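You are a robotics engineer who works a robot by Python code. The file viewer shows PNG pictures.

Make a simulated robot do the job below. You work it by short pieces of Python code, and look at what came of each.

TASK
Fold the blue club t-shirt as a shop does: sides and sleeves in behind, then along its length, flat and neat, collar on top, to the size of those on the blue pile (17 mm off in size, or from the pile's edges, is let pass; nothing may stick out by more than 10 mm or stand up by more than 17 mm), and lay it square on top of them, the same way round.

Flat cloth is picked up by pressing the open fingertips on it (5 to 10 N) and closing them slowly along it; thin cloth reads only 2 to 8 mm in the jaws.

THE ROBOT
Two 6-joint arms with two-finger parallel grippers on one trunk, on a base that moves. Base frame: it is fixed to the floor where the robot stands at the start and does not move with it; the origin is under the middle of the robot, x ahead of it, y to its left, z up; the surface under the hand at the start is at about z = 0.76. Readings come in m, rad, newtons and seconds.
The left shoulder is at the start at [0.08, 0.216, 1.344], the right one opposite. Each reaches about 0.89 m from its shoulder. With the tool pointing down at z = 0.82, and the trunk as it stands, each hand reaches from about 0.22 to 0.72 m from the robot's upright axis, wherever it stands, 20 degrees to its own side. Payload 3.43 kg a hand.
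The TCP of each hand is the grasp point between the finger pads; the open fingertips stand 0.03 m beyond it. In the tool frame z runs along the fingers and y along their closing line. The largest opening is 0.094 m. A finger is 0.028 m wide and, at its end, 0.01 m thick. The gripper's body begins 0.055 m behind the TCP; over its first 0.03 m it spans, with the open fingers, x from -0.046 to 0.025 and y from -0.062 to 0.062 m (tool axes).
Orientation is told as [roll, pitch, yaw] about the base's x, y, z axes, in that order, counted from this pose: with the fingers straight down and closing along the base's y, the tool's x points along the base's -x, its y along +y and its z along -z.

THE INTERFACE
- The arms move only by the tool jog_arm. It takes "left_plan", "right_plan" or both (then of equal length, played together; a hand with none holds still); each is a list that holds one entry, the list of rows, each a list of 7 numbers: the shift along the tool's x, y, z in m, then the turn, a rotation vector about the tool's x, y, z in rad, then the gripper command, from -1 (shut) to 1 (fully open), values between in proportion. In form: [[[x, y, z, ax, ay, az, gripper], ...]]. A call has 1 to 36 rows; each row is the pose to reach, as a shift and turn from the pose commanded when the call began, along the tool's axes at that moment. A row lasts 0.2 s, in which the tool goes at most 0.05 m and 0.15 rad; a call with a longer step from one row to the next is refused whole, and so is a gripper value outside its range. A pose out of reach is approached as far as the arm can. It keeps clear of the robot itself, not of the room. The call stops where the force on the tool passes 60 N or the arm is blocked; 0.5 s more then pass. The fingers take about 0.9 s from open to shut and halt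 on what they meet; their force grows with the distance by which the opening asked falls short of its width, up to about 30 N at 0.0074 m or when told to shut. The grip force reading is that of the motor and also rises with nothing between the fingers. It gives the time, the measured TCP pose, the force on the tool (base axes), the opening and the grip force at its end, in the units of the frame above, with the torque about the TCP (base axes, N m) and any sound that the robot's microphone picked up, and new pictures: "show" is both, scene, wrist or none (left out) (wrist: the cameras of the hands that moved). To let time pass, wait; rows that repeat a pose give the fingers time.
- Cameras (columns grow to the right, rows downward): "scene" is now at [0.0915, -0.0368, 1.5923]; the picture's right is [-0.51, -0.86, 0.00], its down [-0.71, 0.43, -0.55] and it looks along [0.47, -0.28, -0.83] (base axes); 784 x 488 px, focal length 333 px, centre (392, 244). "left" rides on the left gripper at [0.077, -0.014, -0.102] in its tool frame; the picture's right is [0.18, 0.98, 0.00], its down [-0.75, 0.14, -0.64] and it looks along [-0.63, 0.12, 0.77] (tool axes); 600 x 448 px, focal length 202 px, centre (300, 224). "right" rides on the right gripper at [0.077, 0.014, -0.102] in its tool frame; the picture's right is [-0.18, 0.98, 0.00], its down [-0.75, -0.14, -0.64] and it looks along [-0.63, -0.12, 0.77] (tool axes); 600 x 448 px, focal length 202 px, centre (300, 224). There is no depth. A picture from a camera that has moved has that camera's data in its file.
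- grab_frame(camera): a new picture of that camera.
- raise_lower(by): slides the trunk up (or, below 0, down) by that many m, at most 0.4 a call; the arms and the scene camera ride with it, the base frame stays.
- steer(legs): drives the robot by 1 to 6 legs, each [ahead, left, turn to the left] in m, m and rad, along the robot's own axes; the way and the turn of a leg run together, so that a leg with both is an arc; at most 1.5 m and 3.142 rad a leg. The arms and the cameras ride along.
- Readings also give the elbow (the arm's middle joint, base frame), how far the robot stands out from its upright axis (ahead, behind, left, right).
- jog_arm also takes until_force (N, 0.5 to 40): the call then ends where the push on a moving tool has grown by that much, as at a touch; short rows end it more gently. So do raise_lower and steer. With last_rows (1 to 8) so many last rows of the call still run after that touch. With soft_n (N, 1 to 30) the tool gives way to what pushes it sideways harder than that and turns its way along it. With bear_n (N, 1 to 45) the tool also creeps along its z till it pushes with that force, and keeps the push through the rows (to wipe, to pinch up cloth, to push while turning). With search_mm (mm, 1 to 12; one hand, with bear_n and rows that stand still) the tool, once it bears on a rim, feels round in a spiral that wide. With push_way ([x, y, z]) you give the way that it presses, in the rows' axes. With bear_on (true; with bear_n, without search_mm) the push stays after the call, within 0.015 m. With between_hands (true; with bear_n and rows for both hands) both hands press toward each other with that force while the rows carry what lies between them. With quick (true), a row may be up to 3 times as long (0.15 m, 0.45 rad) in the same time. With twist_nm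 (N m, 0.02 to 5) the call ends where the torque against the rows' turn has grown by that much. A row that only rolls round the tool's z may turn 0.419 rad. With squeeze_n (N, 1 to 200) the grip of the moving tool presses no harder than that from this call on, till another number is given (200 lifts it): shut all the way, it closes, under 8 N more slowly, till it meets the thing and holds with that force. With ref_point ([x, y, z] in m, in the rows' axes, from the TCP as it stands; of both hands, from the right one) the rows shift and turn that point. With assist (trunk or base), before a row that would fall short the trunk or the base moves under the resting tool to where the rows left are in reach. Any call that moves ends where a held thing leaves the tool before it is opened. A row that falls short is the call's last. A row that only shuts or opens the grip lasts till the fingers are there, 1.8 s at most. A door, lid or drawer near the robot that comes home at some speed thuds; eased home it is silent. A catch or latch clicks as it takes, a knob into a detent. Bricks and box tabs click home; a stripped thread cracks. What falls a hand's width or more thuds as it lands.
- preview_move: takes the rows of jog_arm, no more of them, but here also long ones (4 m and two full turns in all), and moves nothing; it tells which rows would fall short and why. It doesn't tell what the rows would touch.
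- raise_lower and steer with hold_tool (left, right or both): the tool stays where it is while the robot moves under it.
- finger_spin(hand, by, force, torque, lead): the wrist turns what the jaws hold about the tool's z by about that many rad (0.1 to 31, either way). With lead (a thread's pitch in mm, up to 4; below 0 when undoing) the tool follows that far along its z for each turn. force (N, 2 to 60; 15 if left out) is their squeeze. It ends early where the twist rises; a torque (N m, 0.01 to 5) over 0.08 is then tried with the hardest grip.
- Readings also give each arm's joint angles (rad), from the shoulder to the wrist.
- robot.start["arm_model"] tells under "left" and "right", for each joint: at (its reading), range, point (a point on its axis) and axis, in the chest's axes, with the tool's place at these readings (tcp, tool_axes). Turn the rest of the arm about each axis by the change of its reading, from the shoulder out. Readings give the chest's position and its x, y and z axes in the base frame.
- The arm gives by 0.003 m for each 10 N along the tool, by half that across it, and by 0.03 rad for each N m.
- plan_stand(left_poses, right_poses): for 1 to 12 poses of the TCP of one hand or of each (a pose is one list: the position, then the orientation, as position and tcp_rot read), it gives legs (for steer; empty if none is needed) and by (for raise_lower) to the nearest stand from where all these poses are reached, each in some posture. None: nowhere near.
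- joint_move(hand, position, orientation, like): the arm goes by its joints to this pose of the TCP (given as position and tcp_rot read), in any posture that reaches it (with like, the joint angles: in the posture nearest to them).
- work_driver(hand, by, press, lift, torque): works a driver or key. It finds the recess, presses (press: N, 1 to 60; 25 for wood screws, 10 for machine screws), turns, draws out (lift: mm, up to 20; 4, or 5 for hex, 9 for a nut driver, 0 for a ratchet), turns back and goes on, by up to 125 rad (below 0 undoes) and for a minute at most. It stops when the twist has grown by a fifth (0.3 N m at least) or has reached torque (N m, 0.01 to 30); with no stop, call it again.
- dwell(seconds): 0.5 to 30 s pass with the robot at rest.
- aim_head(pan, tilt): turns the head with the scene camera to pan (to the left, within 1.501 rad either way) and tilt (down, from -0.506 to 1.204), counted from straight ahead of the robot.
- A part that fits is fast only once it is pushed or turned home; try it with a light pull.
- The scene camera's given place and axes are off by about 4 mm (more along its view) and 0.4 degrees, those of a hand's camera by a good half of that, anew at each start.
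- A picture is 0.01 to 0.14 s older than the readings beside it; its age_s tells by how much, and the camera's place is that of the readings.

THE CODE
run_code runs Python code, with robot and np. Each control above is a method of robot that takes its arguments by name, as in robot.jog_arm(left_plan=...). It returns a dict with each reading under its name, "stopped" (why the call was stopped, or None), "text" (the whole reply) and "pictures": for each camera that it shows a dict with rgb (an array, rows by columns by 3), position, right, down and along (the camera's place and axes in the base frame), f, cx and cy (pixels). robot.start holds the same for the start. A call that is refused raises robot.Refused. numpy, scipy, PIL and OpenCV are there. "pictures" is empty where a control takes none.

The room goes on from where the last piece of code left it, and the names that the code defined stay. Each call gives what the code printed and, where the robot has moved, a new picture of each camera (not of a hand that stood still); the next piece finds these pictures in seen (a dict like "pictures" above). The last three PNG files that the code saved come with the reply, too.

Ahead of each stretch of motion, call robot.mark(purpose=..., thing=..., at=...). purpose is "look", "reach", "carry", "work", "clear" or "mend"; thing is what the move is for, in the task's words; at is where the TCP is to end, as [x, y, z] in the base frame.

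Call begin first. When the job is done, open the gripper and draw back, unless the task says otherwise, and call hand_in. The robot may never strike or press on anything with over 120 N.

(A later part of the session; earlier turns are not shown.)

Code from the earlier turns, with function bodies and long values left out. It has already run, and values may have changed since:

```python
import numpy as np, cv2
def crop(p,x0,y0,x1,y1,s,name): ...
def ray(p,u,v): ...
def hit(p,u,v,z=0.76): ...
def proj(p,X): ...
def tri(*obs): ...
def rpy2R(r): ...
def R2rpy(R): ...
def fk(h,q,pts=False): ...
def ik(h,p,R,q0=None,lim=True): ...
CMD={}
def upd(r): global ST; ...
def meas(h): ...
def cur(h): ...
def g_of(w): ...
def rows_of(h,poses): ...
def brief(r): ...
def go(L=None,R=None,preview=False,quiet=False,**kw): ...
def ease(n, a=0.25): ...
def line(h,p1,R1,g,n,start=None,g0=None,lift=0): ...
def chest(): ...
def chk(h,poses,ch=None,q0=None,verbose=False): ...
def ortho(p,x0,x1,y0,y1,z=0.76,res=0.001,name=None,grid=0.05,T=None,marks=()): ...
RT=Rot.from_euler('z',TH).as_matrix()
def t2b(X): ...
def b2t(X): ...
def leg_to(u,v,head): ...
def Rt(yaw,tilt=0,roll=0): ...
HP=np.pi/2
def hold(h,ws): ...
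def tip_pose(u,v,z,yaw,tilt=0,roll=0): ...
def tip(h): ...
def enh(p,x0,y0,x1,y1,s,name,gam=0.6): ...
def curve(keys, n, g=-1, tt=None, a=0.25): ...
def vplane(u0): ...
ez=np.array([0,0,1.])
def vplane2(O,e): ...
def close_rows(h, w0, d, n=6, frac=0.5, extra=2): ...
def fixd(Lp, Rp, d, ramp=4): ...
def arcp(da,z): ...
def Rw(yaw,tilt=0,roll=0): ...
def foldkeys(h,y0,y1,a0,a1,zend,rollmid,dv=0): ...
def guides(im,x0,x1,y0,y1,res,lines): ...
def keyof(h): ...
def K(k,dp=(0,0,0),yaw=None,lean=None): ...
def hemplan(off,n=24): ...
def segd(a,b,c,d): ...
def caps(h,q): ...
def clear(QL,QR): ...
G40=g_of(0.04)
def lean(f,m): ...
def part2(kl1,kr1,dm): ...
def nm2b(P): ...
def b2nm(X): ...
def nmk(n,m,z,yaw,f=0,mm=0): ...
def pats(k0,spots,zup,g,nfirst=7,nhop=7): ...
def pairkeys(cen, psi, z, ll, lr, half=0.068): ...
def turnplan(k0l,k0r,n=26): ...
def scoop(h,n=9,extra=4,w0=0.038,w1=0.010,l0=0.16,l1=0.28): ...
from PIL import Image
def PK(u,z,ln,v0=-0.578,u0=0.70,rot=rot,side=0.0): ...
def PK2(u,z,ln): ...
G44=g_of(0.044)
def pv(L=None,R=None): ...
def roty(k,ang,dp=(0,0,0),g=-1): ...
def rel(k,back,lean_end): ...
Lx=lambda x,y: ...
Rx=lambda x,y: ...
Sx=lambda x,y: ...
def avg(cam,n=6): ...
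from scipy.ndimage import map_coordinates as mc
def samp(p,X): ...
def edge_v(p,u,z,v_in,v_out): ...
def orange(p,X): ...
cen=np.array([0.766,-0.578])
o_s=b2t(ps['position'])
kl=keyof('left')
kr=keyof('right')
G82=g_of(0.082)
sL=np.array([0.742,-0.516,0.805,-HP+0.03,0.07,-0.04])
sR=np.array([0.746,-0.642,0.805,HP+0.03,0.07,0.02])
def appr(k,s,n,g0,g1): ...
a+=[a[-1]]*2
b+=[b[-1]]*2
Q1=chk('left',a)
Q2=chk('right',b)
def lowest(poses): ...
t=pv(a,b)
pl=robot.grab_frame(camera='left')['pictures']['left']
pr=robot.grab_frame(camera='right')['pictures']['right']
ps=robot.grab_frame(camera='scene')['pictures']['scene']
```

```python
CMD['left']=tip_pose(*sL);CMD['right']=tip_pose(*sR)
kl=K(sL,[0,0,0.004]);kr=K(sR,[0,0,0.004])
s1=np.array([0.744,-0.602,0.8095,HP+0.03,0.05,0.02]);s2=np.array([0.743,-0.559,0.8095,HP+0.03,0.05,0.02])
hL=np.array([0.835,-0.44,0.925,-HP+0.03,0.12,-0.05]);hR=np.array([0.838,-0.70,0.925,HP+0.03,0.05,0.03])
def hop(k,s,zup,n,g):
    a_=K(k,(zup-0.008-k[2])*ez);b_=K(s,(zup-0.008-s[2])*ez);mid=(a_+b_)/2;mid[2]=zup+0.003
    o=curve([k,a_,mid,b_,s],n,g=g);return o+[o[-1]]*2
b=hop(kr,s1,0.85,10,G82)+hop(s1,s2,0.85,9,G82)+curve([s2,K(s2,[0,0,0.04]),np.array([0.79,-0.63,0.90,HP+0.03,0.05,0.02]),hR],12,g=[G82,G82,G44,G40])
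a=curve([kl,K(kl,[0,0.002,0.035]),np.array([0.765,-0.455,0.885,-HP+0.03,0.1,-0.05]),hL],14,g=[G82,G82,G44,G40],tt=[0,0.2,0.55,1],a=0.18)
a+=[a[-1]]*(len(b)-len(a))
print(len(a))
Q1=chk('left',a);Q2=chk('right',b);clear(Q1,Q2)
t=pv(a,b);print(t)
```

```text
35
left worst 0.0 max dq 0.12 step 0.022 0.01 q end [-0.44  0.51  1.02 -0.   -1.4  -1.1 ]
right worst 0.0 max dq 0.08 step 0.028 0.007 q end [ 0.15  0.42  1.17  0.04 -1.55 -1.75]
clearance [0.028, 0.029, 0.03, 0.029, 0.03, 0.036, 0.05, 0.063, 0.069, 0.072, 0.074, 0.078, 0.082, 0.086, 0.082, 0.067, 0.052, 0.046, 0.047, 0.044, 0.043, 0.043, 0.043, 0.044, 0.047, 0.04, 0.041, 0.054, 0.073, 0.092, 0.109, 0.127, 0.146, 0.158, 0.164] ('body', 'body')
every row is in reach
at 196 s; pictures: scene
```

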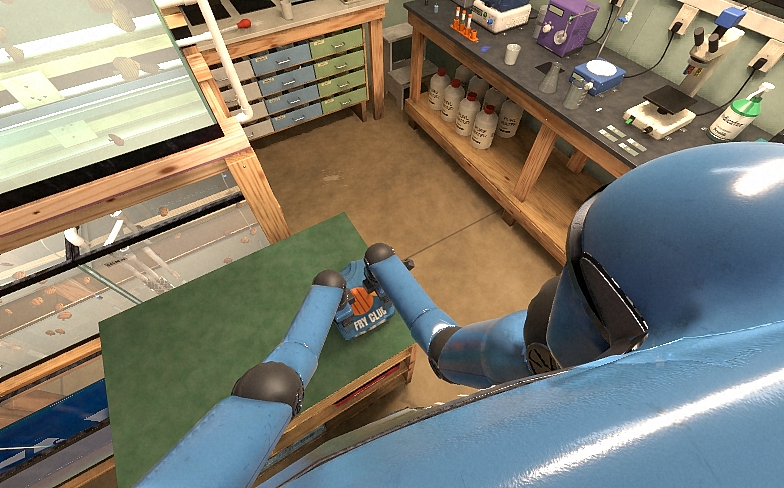

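```python
r=go(a,b,show='both')
print(keyof('left'),keyof('right'))
pl,pr,ps=avg('left',4),avg('right',4),avg('scene',4)
for p in (pl,pr,ps): print(np.round(b2t(p['position']),3))
ortho(pl,0.64,0.94,-0.72,-0.42,z=0.818,res=0.0004,T=t2b,name='o_l.png',grid=0.02)
ortho(pr,0.64,0.94,-0.72,-0.42,z=0.818,res=0.0004,T=t2b,name='o_r.png',grid=0.02)
ortho(ps,0.64,0.94,-0.72,-0.42,z=0.818,res=0.0004,T=t2b,name='o_s.png',grid=0.02)
```

```text
t 205.9 stopped: None
left [0.7356, -0.59, 0.9494] [0.133, -0.058, -1.738] F [0.1, 0.8, 0.7] gap 0.0399 gf 0.1
right [0.6904, -0.8497, 0.9495] [-0.07, -0.03, 1.41] F [1.1, 1.0, -2.1] gap 0.0407 gf 0.0
left joints allow a turn about the tool's z of: [1.92, -4.014] | right joints allow a turn about the tool's z of: [4.712, -1.222] | robot x, y, heading: [0.177, -0.4592, -0.191] | chest position: [0.1747, -0.4612, 1.5039] | stops so far: 1
[ 0.83912807 -0.43957503  0.91971494 -1.54113623  0.13451716 -0.05420583] [ 0.84262571 -0.70053755  0.91958694  1.60194949  0.06900982  0.03218965]
[ 0.806 -0.357  1.044]
[ 0.822 -0.782  1.048]
[ 0.351 -0.456  1.753]
at 206 s; pictures: scene, right, left, o_l.png, o_r.png, o_s.png
```

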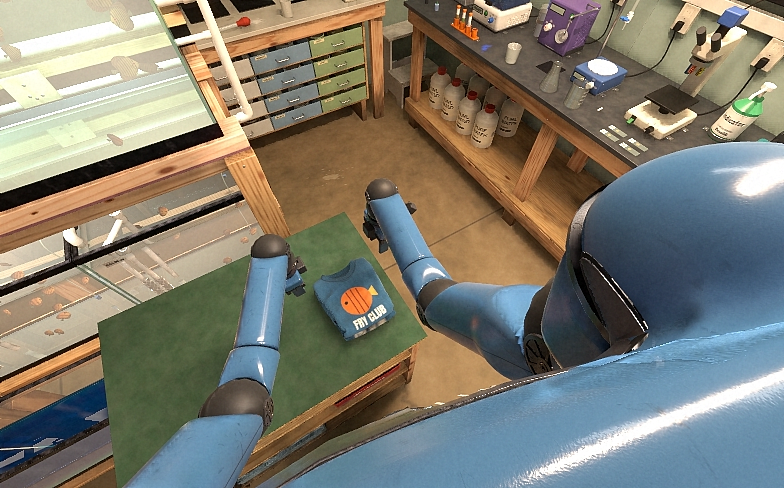

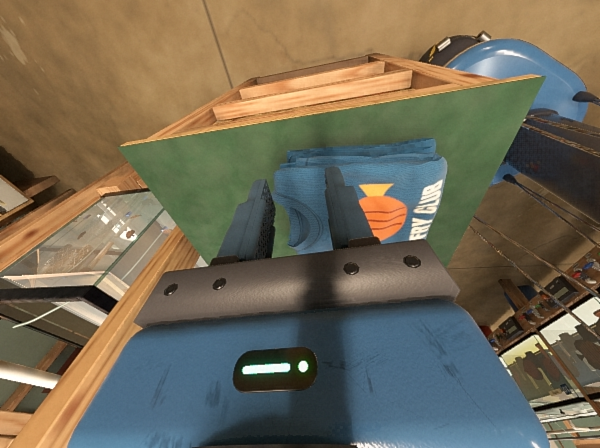

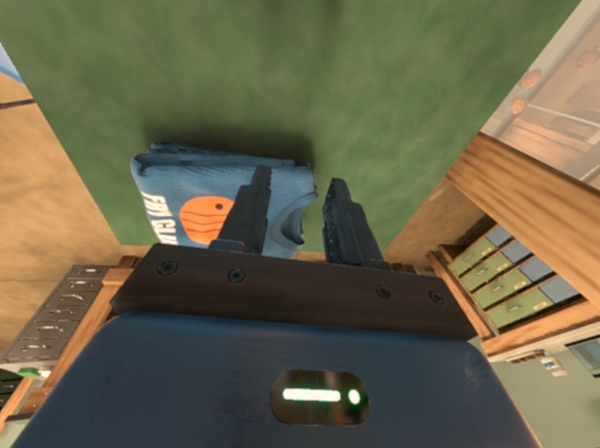

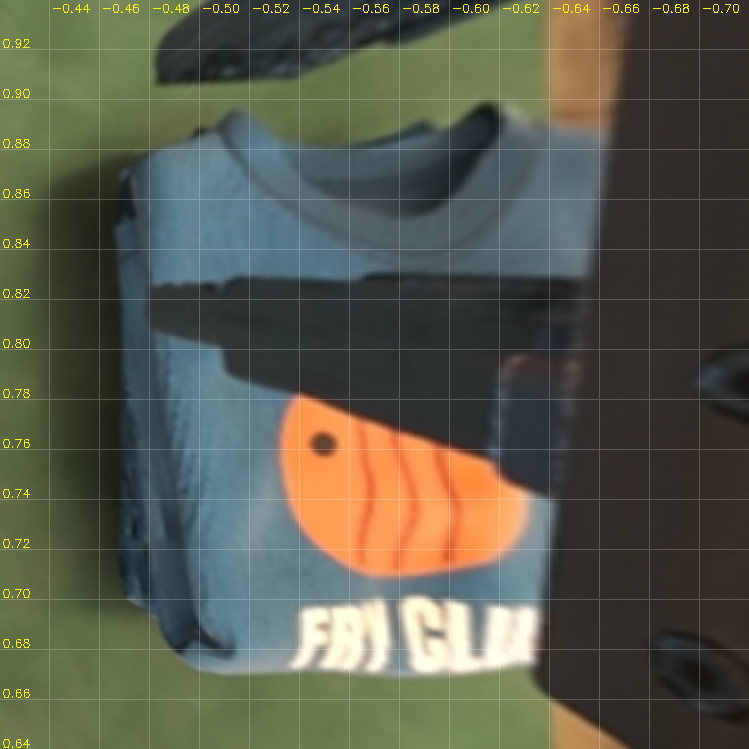

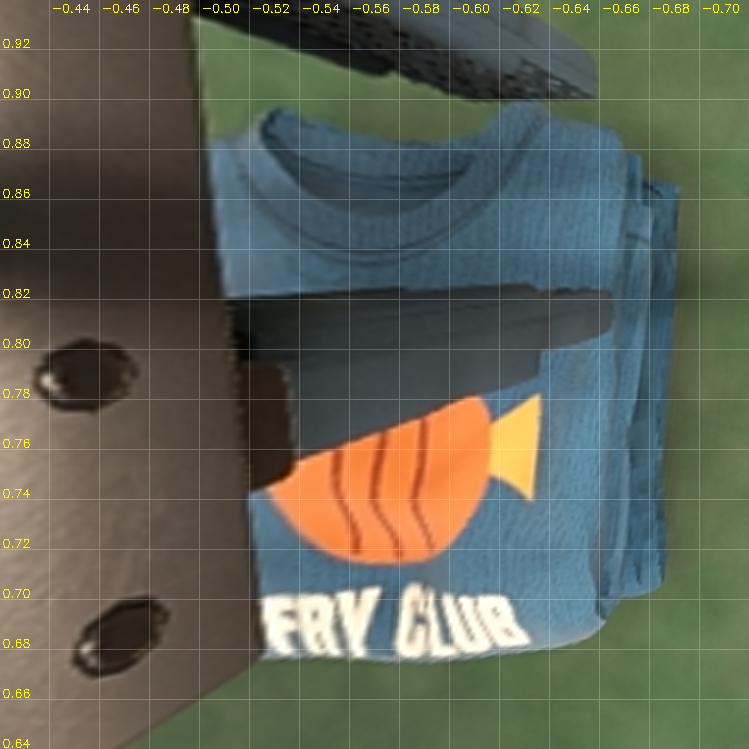

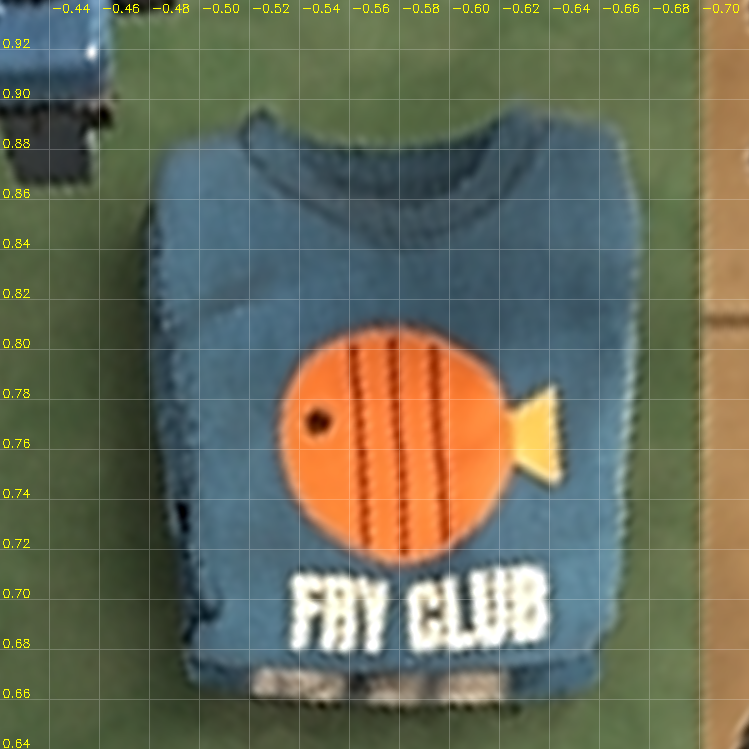

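```python
enh(pl,120,130,330,260,6,'e_l.png',0.6)
enh(pr,260,125,460,260,6,'e_r.png',0.7)
for u in np.arange(0.70,0.895,0.02):
    print(round(u,2),'L',round(edge_v(ps,u,0.805,-0.51,-0.46)+0.004,4),'R',round(edge_v(ps,u,0.808,-0.65,-0.695)+0.004,4))
```

```text
0.7 L -0.4888 R -0.6646
0.72 L -0.4863 R -0.6671
0.74 L -0.4829 R -0.6682
0.76 L -0.4807 R -0.6688
0.78 L -0.4772 R -0.6708
0.8 L -0.4754 R -0.6724
0.82 L -0.4748 R -0.6724
0.84 L -0.4735 R -0.6738
0.86 L -0.4754 R -0.6747
0.88 L -0.4782 R -0.6691
at 206 s; pictures: e_l.png, e_r.png
```

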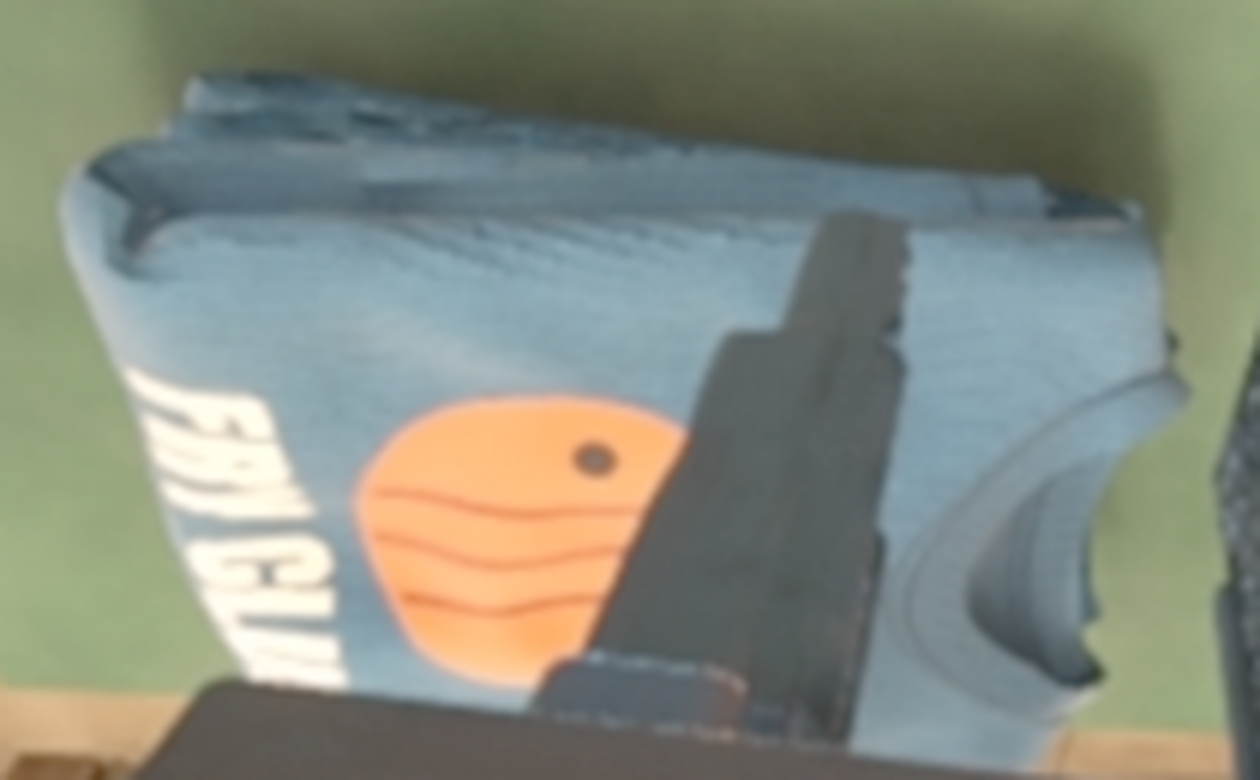

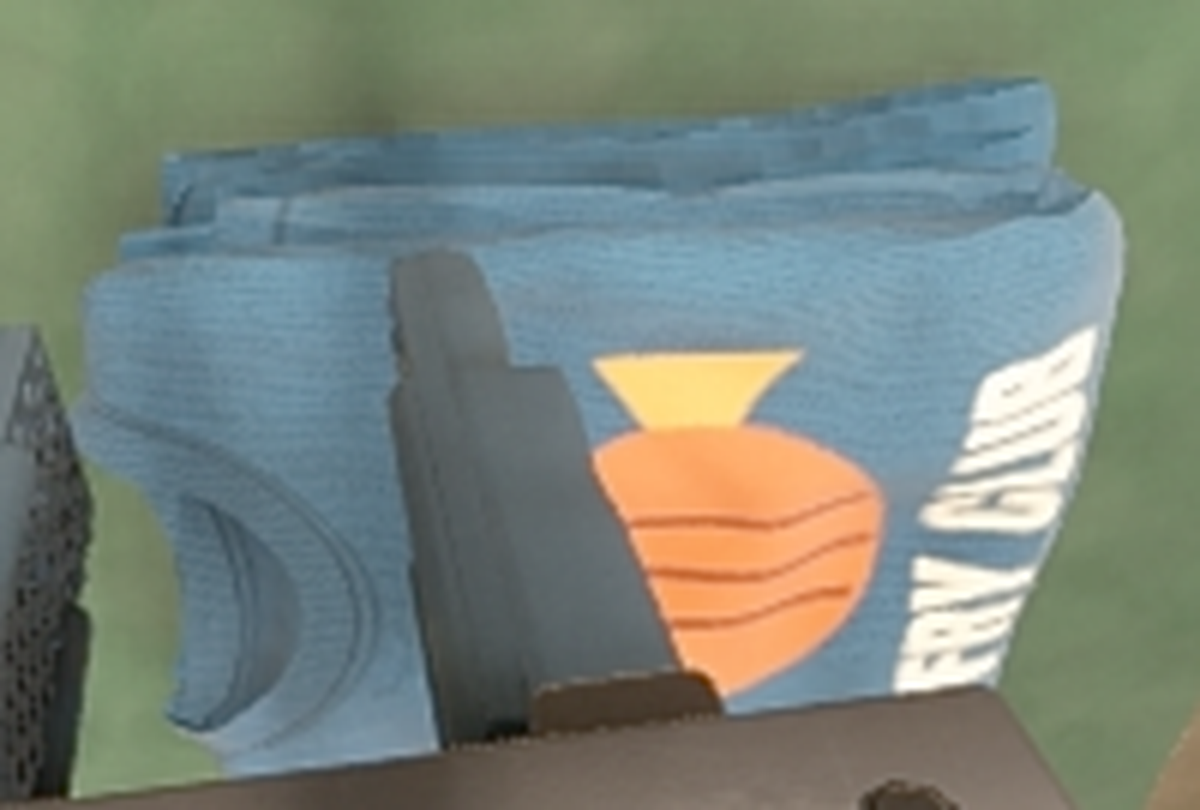

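```python
kl=keyof('left'); kr=keyof('right')
LN=0.35
def sidekey(h,u,vc,zc,ln=LN,f=0.0):
    # key whose leading (inner) fingertip corner lies at (u,vc,zc)
    s=-1 if h=='left' else 1     # inward direction in v
    return np.array([u,vc-s*0.014*np.cos(ln),zc-0.014*np.sin(ln),(-HP+0.03 if h=='left' else HP+0.01),f,s*ln])
U=0.822
Lk=[sidekey('left',U,-0.462,0.795,f=0.02),sidekey('left',U,-0.475,0.7995,f=0.02),sidekey('left',U,-0.486,0.802,f=0.02)]
Rk=[sidekey('right',U+0.004,-0.686,0.792),sidekey('right',U+0.004,-0.673,0.796),sidekey('right',U+0.004,-0.660,0.8015)]
a=curve([kl,K(Lk[0],[0,0.006,0.035]),Lk[0]],10,g=G40)+curve(Lk,7,g=G40)
b=curve([kr,K(Rk[0],[0,-0.006,0.035]),Rk[0]],10,g=G40)+curve(Rk,7,g=G40)
for dz in (0,-0.06):
    c,A=chest();ch=(c+[0,0,dz],A)
    Q1=chk('left',a,ch=ch);Q2=chk('right',b,ch=ch);clear(Q1,Q2)
```

```text
left 7 [ 0.723 -0.583  0.842] [-0.33  0.72  0.22  0.44 -0.84 -1.49] 0.0038
left 8 [ 0.722 -0.586  0.826] [-0.34  0.7   0.22  0.44 -0.79 -1.49] 0.0136
left 9 [ 0.722 -0.588  0.818] [-0.34  0.69  0.22  0.44 -0.77 -1.49] 0.0185
left 10 [ 0.722 -0.59   0.819] [-0.34  0.69  0.22  0.44 -0.77 -1.49] 0.0184
left 11 [ 0.721 -0.594  0.821] [-0.35  0.69  0.22  0.44 -0.77 -1.48] 0.0184
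left 12 [ 0.72  -0.598  0.822] [-0.36  0.69  0.22  0.44 -0.77 -1.47] 0.0184
left 13 [ 0.719 -0.602  0.823] [-0.37  0.7   0.22  0.44 -0.77 -1.46] 0.0186
left 14 [ 0.719 -0.606  0.824] [-0.37  0.7   0.22  0.44 -0.77 -1.45] 0.0189
left 15 [ 0.718 -0.61   0.825] [-0.38  0.7   0.22  0.44 -0.76 -1.45] 0.0193
left 16 [ 0.717 -0.612  0.825] [-0.38  0.7   0.22  0.44 -0.76 -1.44] 0.0195
left worst 0.0195 max dq 0.31 step 0.019 0.071 q end [-0.38  0.7   0.22  0.44 -0.76 -1.44]
right 7 [ 0.674 -0.86   0.839] [ 0.3   0.72  0.22  0.38 -1.05 -2.08] 0.0077
right 8 [ 0.674 -0.856  0.823] [ 0.29  0.7   0.22  0.39 -1.   -2.09] 0.0159
right 9 [ 0.675 -0.855  0.815] [ 0.28  0.69  0.22  0.39 -0.98 -2.09] 0.0199
right 10 [ 0.675 -0.853  0.816] [ 0.28  0.69  0.22  0.39 -0.98 -2.08] 0.0193
right 11 [ 0.676 -0.848  0.817] [ 0.27  0.69  0.22  0.39 -0.98 -2.08] 0.0179
right 12 [ 0.677 -0.844  0.819] [ 0.26  0.69  0.22  0.39 -0.98 -2.07] 0.0164
right 13 [ 0.678 -0.84   0.82 ] [ 0.26  0.69  0.22  0.39 -0.99 -2.06] 0.0149
right 14 [ 0.678 -0.835  0.822] [ 0.25  0.69  0.22  0.39 -0.99 -2.05] 0.0133
right 15 [ 0.679 -0.831  0.824] [ 0.24  0.69  0.22  0.4  -1.   -2.05] 0.0117
right 16 [ 0.68  -0.829  0.825] [ 0.24  0.69  0.22  0.4  -1.   -2.04] 0.011
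right worst 0.0199 max dq 0.26 step 0.019 0.073 q end [ 0.24  0.69  0.22  0.4  -1.   -2.04]
clearance [0.173, 0.186, 0.201, 0.214, 0.223, 0.229, 0.231, 0.226, 0.219, 0.216, 0.212, 0.204, 0.196, 0.189, 0.181, 0.173, 0.17] ('body', 'body')
left worst 0.0 max dq 0.21 step 0.019 0.071 q end [-0.38  0.57  0.66  0.36 -1.1  -1.31]
right worst 0.0 max dq 0.18 step 0.019 0.073 q end [ 0.24  0.5   0.77  0.35 -1.38 -1.91]
clearance [0.173, 0.186, 0.201, 0.214, 0.223, 0.229, 0.231, 0.228, 0.222, 0.219, 0.215, 0.207, 0.198, 0.19, 0.181, 0.173, 0.169] ('body', 'body')
at 206 s; pictures: none, as the robot has not moved
```

```python
robot.mark(purpose="work",thing="folded blue club t-shirt: square its sides with the pile",at=[float(x) for x in t2b([0.824,-0.683,0.825])])
r=robot.raise_lower(by=-0.07);upd(r);CMD.clear()
kl=keyof('left'); kr=keyof('right');print(kl,kr)
a=curve([kl,K(Lk[0],[0,0.005,0.018]),Lk[0]],8,g=G40)+curve(Lk,7,g=G40)
b=curve([kr,K(Rk[0],[0,-0.005,0.018]),Rk[0]],8,g=G40)+curve(Rk,7,g=G40)
Q1=chk('left',a);Q2=chk('right',b)
t=pv(a,b);print(t)
assert t.startswith('every')
r=go(a,b,show='both')
print(keyof('left'),keyof('right'))
pl,pr,ps=avg('left',2),avg('right',2),avg('scene',2)
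enh(pl,170,90,430,270,4,'e_l.png',0.6)
enh(pr,170,90,430,270,4,'e_r.png',0.7)
ortho(ps,0.64,0.94,-0.72,-0.42,z=0.818,res=0.0004,T=t2b,name='o_s.png',grid=0.02)
```

```text
[ 0.83883588 -0.43912267  0.85011494 -1.54113623  0.13451716 -0.05420583] [ 0.8421967  -0.70047778  0.8496852   1.60201954  0.06907276  0.03019391]
left worst 0.0 max dq 0.09 step 0.013 0.084 q end [-0.38  0.55  0.73  0.35 -1.15 -1.29]
right worst 0.0 max dq 0.08 step 0.013 0.087 q end [ 0.24  0.49  0.83  0.34 -1.42 -1.89]
every row is in reach
t 210.6 stopped: None
left [0.7182, -0.6094, 0.825] [0.009, -0.342, -1.733] F [0.9, 5.7, 0.9] gap 0.0399 gf 0.1
right [0.6797, -0.8304, 0.826] [0.0, -0.349, 1.381] F [1.5, -3.6, 1.6] gap 0.0407 gf 0.1
left joints allow a turn about the tool's z of: [1.571, -4.189] | right joints allow a turn about the tool's z of: [4.887, -1.047] | robot x, y, heading: [0.177, -0.4592, -0.191] | chest position: [0.1744, -0.4608, 1.4345] | stops so far: 1
[ 0.8223304  -0.47037941  0.79673857 -1.53844581  0.0197039  -0.34154586] [ 8.26321394e-01 -6.74354252e-01  7.97808546e-01  1.57400000e+00
 -1.11808004e-03  3.48998209e-01]
at 211 s; pictures: scene, right, left, e_l.png, e_r.png, o_s.png
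```

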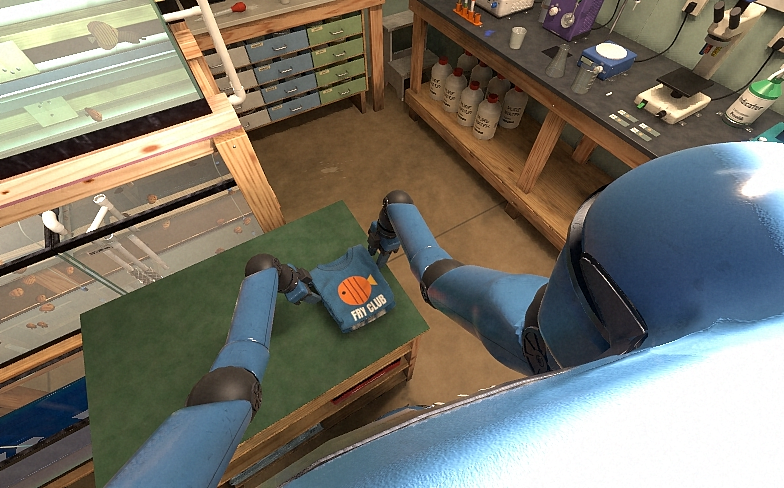

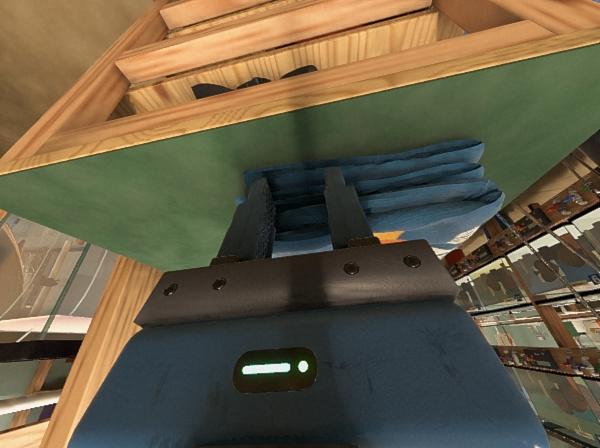

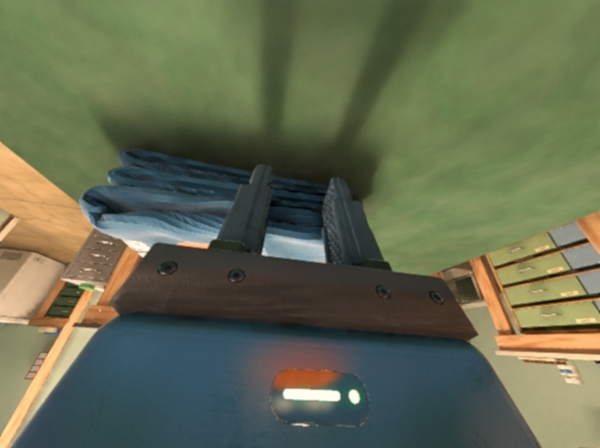

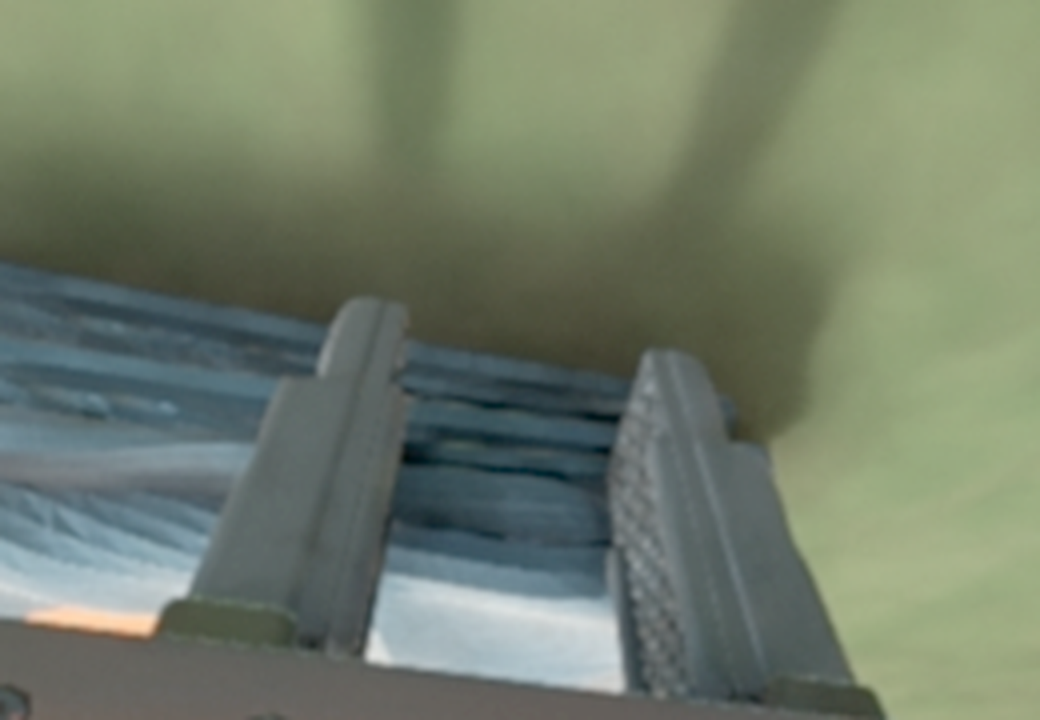

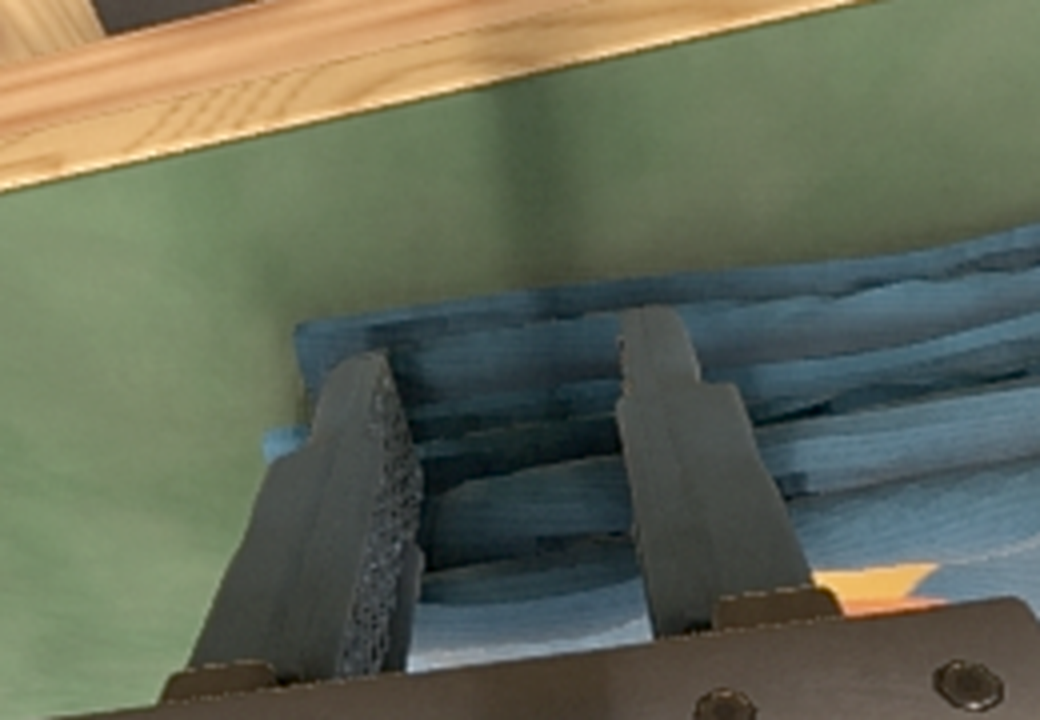

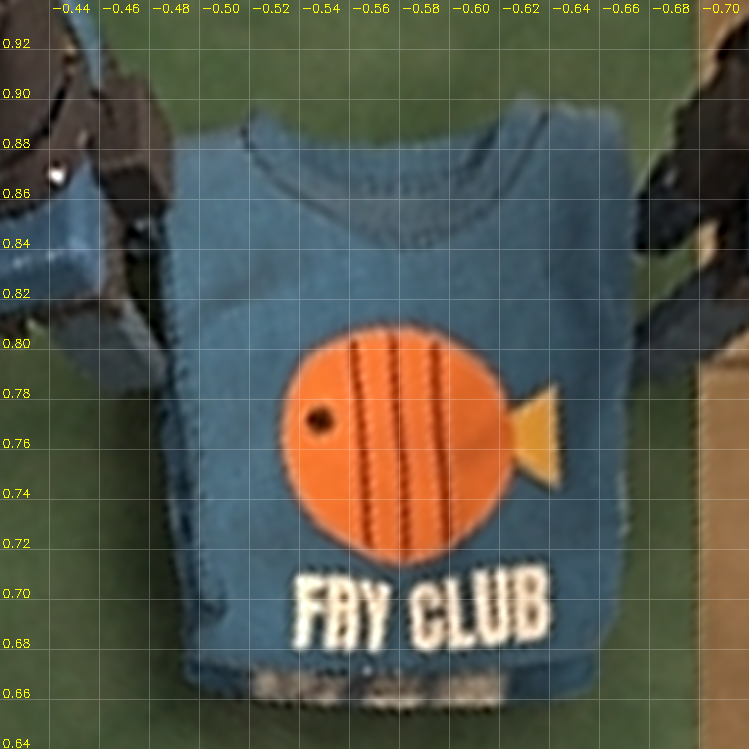

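```python
robot.mark(purpose="clear",thing="folded blue club t-shirt",at=[float(x) for x in t2b([0.80,-0.75,0.90])])
kl=Lk[-1];kr=Rk[-1]
a=curve([kl,K(kl,[0,0.014,0.001]),K(kl,[-0.004,0.04,0.02]),K(kl,[-0.025,0.075,0.075])],11,g=G40,tt=[0,0.25,0.55,1])
b=curve([kr,K(kr,[0,-0.014,0.001]),K(kr,[-0.004,-0.04,0.02]),K(kr,[-0.025,-0.075,0.075])],11,g=G40,tt=[0,0.25,0.55,1])
Q1=chk('left',a);Q2=chk('right',b)
t=pv(a,b);print(t)
assert t.startswith('every')
r=go(a,b,show='both')
print(keyof('left'),keyof('right'))
pl,pr,ps=avg('left',4),avg('right',4),avg('scene',4)
for p in (pl,pr,ps): print(np.round(b2t(p['position']),3))
for u in np.arange(0.70,0.895,0.02):
    print(round(u,2),'L',round(edge_v(ps,u,0.805,-0.51,-0.46)+0.004,4),'R',round(edge_v(ps,u,0.808,-0.65,-0.695)+0.004,4))
ortho(ps,0.64,0.94,-0.72,-0.42,z=0.818,res=0.0004,T=t2b,name='o_s.png',grid=0.02)
```

```text
left worst 0.0 max dq 0.1 step 0.018 0.0 q end [-0.25  0.32  1.34  0.33 -1.55 -1.28]
right worst 0.0 max dq 0.08 step 0.018 0.0 q end [ 0.4   0.42  1.18  0.33 -1.73 -1.95]
every row is in reach
t 213.5 stopped: None
left [0.7074, -0.5335, 0.8998] [0.012, -0.347, -1.738] F [0.0, 0.6, -0.5] gap 0.0399 gf 0.0
right [0.6405, -0.8977, 0.8999] [0.002, -0.353, 1.384] F [2.3, -0.4, 1.1] gap 0.0407 gf 0.0
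left joints allow a turn about the tool's z of: [1.571, -4.189] | right joints allow a turn about the tool's z of: [4.887, -1.047] | robot x, y, heading: [0.177, -0.4592, -0.191] | chest position: [0.1744, -0.461, 1.4345] | stops so far: 1
[ 0.79721634 -0.39810138  0.87159012 -1.54289683  0.02119006 -0.34655181] [ 0.80066615 -0.74781128  0.87174986  1.57735671 -0.00423199  0.35298006]
[ 0.779 -0.282  0.97 ]
[ 0.787 -0.866  0.969]
[ 0.351 -0.456  1.683]
0.7 L -0.4891 R -0.666
0.72 L -0.4869 R -0.6685
0.74 L -0.4829 R -0.6696
0.76 L -0.4819 R -0.6705
0.78 L -0.4785 R -0.671
0.8 L -0.4782 R -0.673
0.82 L -0.4772 R -0.6736
0.84 L -0.4776 R -0.6733
0.86 L -0.4785 R -0.6755
0.88 L -0.4788 R -0.6744
at 213 s; pictures: scene, right, left, o_s.png
```

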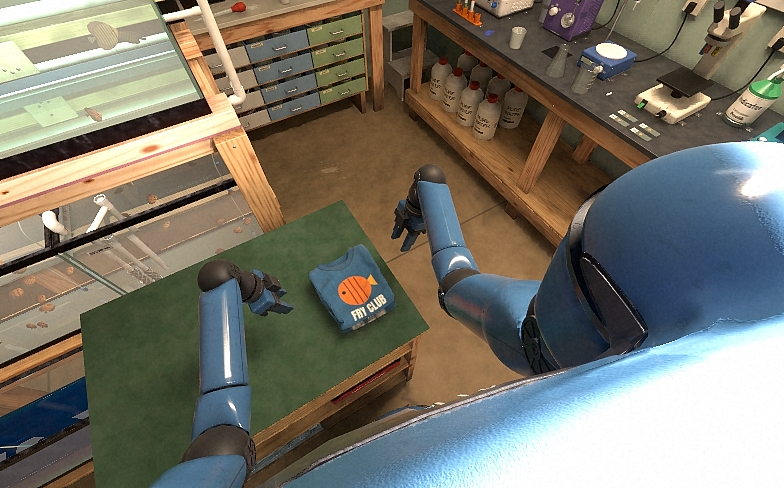

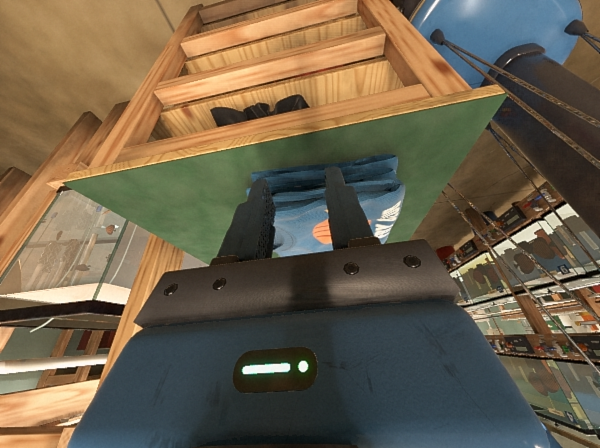

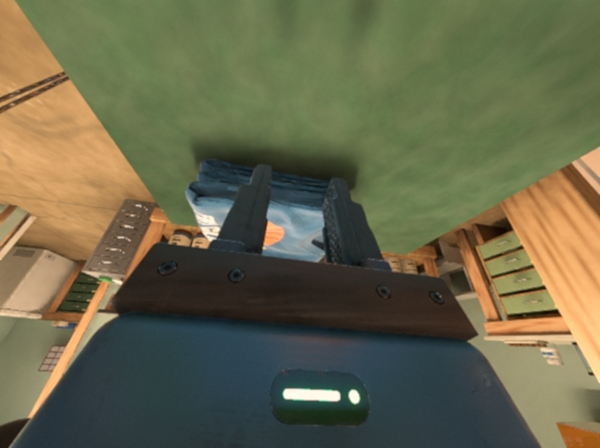

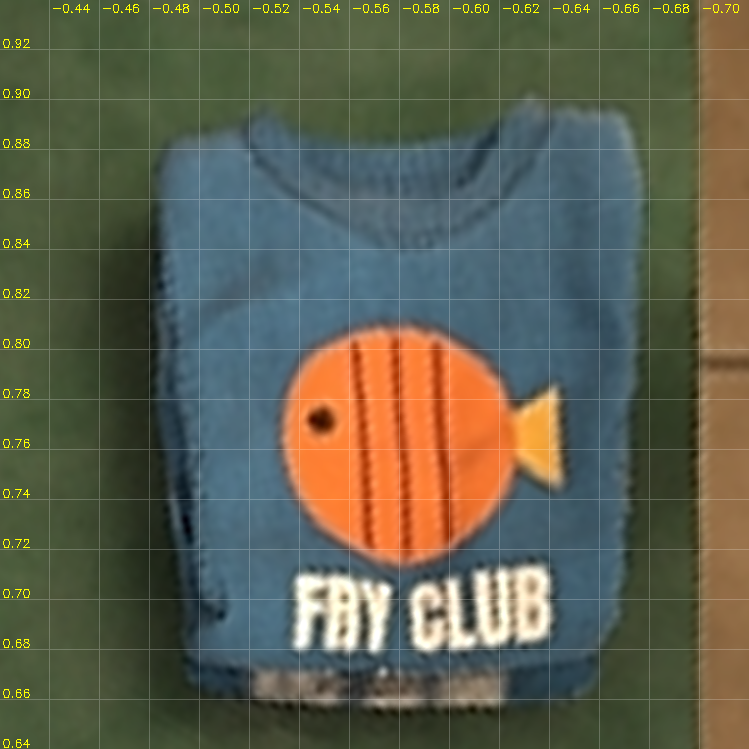

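```python
enh(pl,175,140,365,275,6,'e_l.png',0.55)
enh(pr,235,140,425,275,6,'e_r.png',0.65)
ortho(pr,0.64,0.94,-0.72,-0.42,z=0.818,res=0.0004,T=t2b,name='o_r.png',grid=0.02)
```

```text
at 213 s; pictures: e_l.png, e_r.png, o_r.png
```

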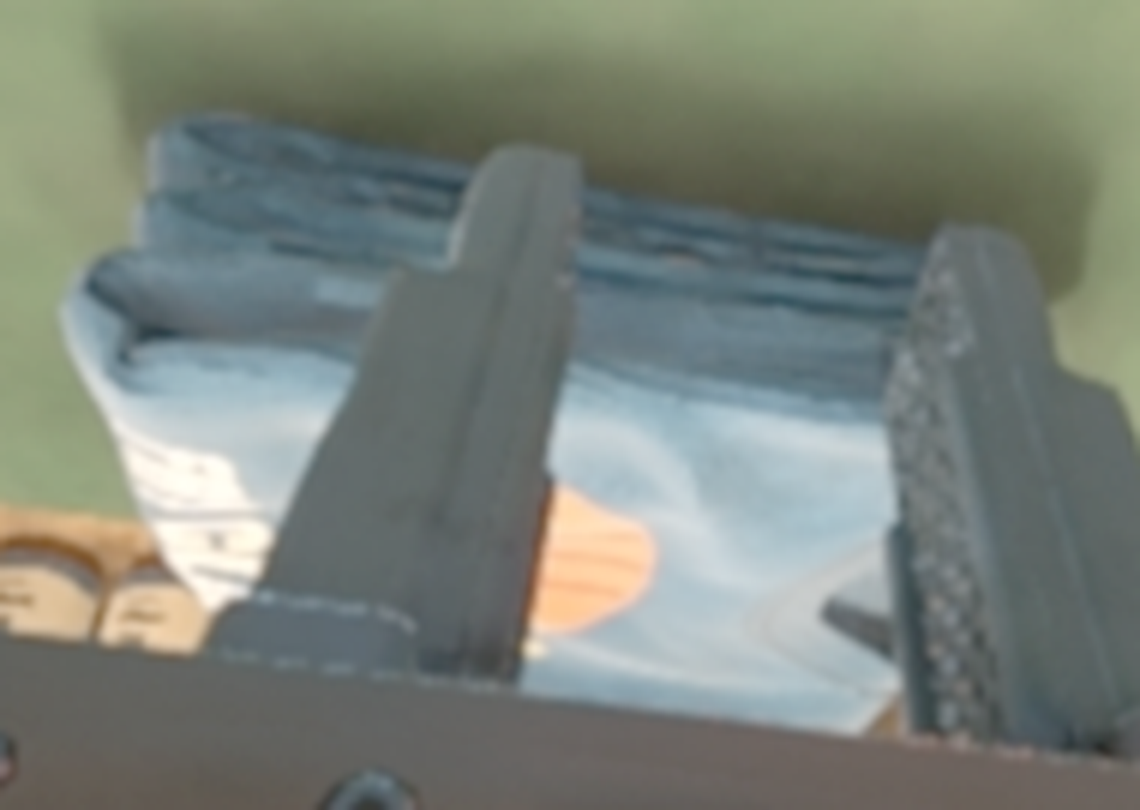

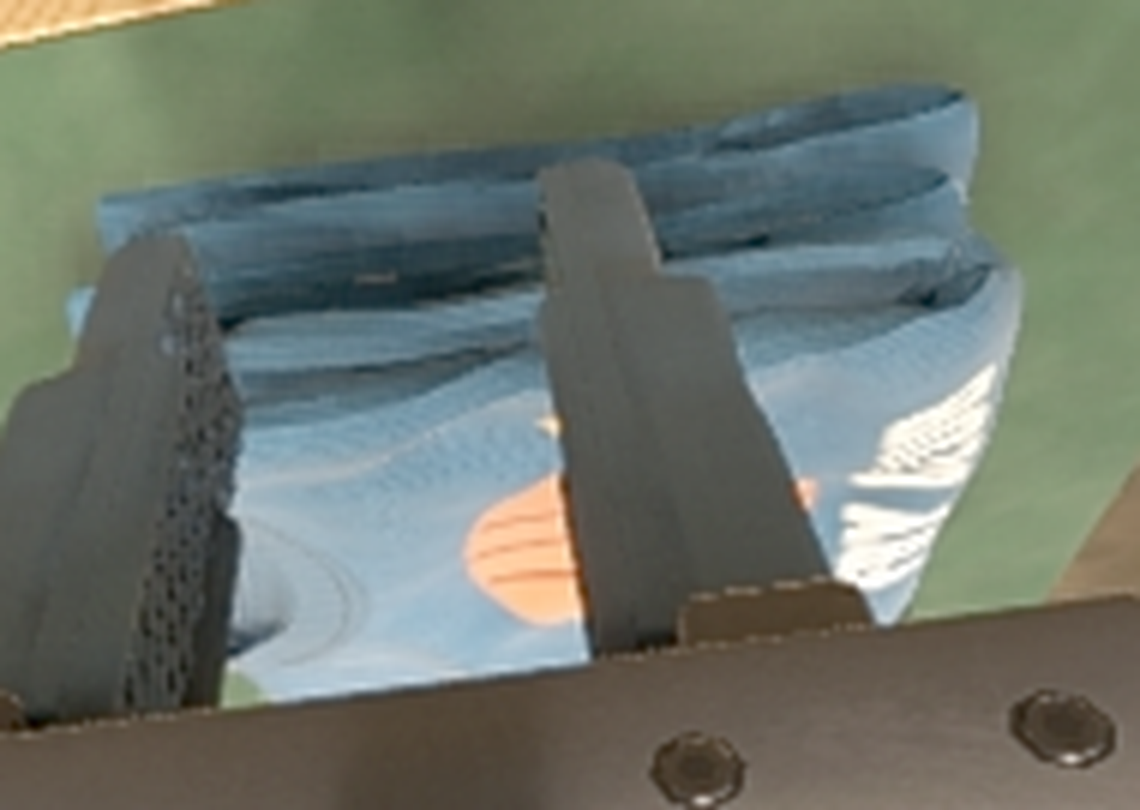

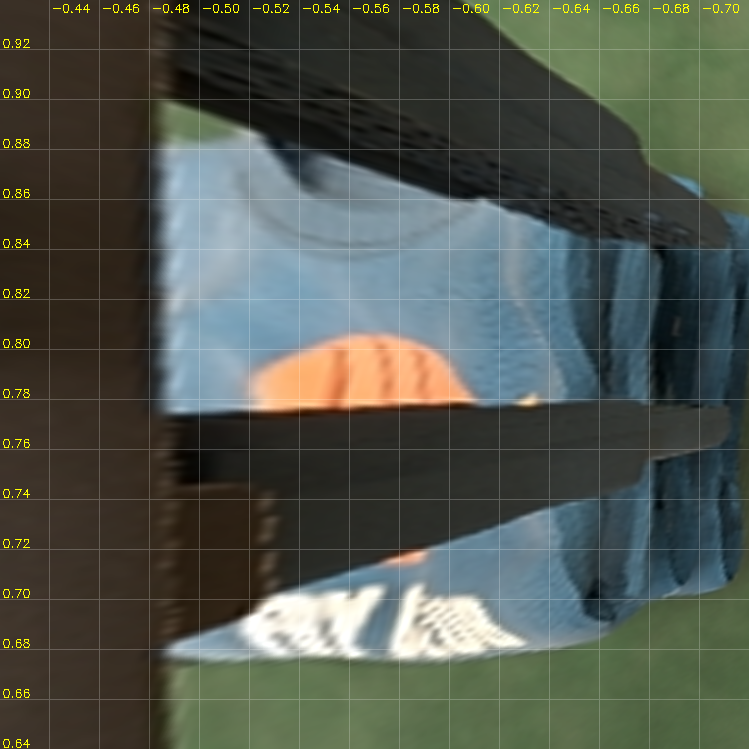

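```python
def side_ortho(p,v0,name,u0=0.66,u1=0.92,z0=0.75,z1=0.87,res=0.00025,gam=0.6):
    us=np.arange(u0,u1,res);zs=np.arange(z1,z0,-res)
    UU,ZZ=np.meshgrid(us,zs);P=np.stack([UU,np.full_like(UU,v0),ZZ],-1)@RT.T+t2b([0,0,0])
    d=P-np.array(p['position']);x=d@np.array(p['right']);y=d@np.array(p['down']);w=d@np.array(p['along'])
    X=p['cx']+p['f']*x/w;Y=p['cy']+p['f']*y/w
    im=np.stack([mc(p['rgb'][:,:,c].astype(float),[Y,X],order=3) for c in range(3)],-1).clip(0,255)
    im=(255*(im/255)**gam).astype(np.uint8).copy()
    import cv2
    for z in np.arange(0.76,z1,0.01):
        yy=int(round((z1-z)/res));im[yy,::4]=(255,255,0);cv2.putText(im,'%.2f'%z,(2,yy-2),0,0.4,(255,255,0),1)
    for u in np.arange(0.68,u1,0.02):
        xx=int(round((u-u0)/res));im[::4,min(xx,im.shape[1]-1)]=(255,255,0);cv2.putText(im,'%.2f'%u,(xx+2,12),0,0.4,(255,255,0),1)
    Image.fromarray(im).save(name)
side_ortho(pl,-0.484,'s_l.png');side_ortho(pr,-0.666,'s_r.png')
```

```text
at 213 s; pictures: s_l.png, s_r.png
```

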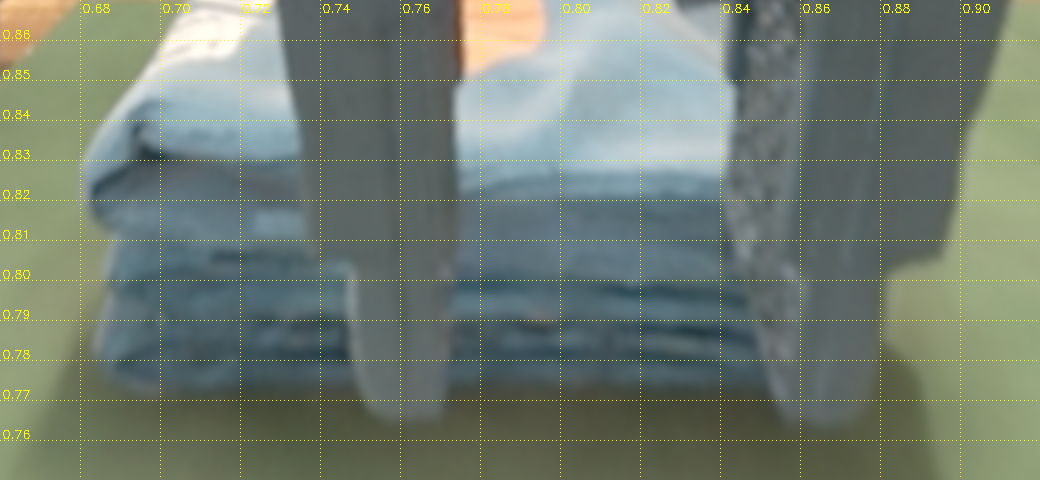

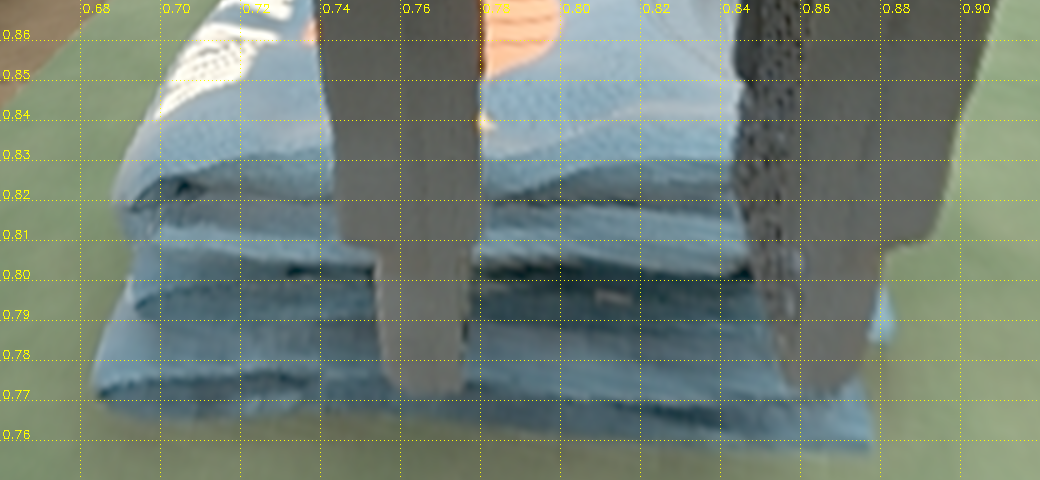

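```python
enh(pr,365,165,410,250,12,'e_r.png',1.3)
enh(ps,340,275,400,340,16,'e_s.png',1.2)
enh(pl,185,195,230,250,16,'e_l.png',1.3)
```

```text
at 213 s; pictures: e_r.png, e_s.png, e_l.png
```

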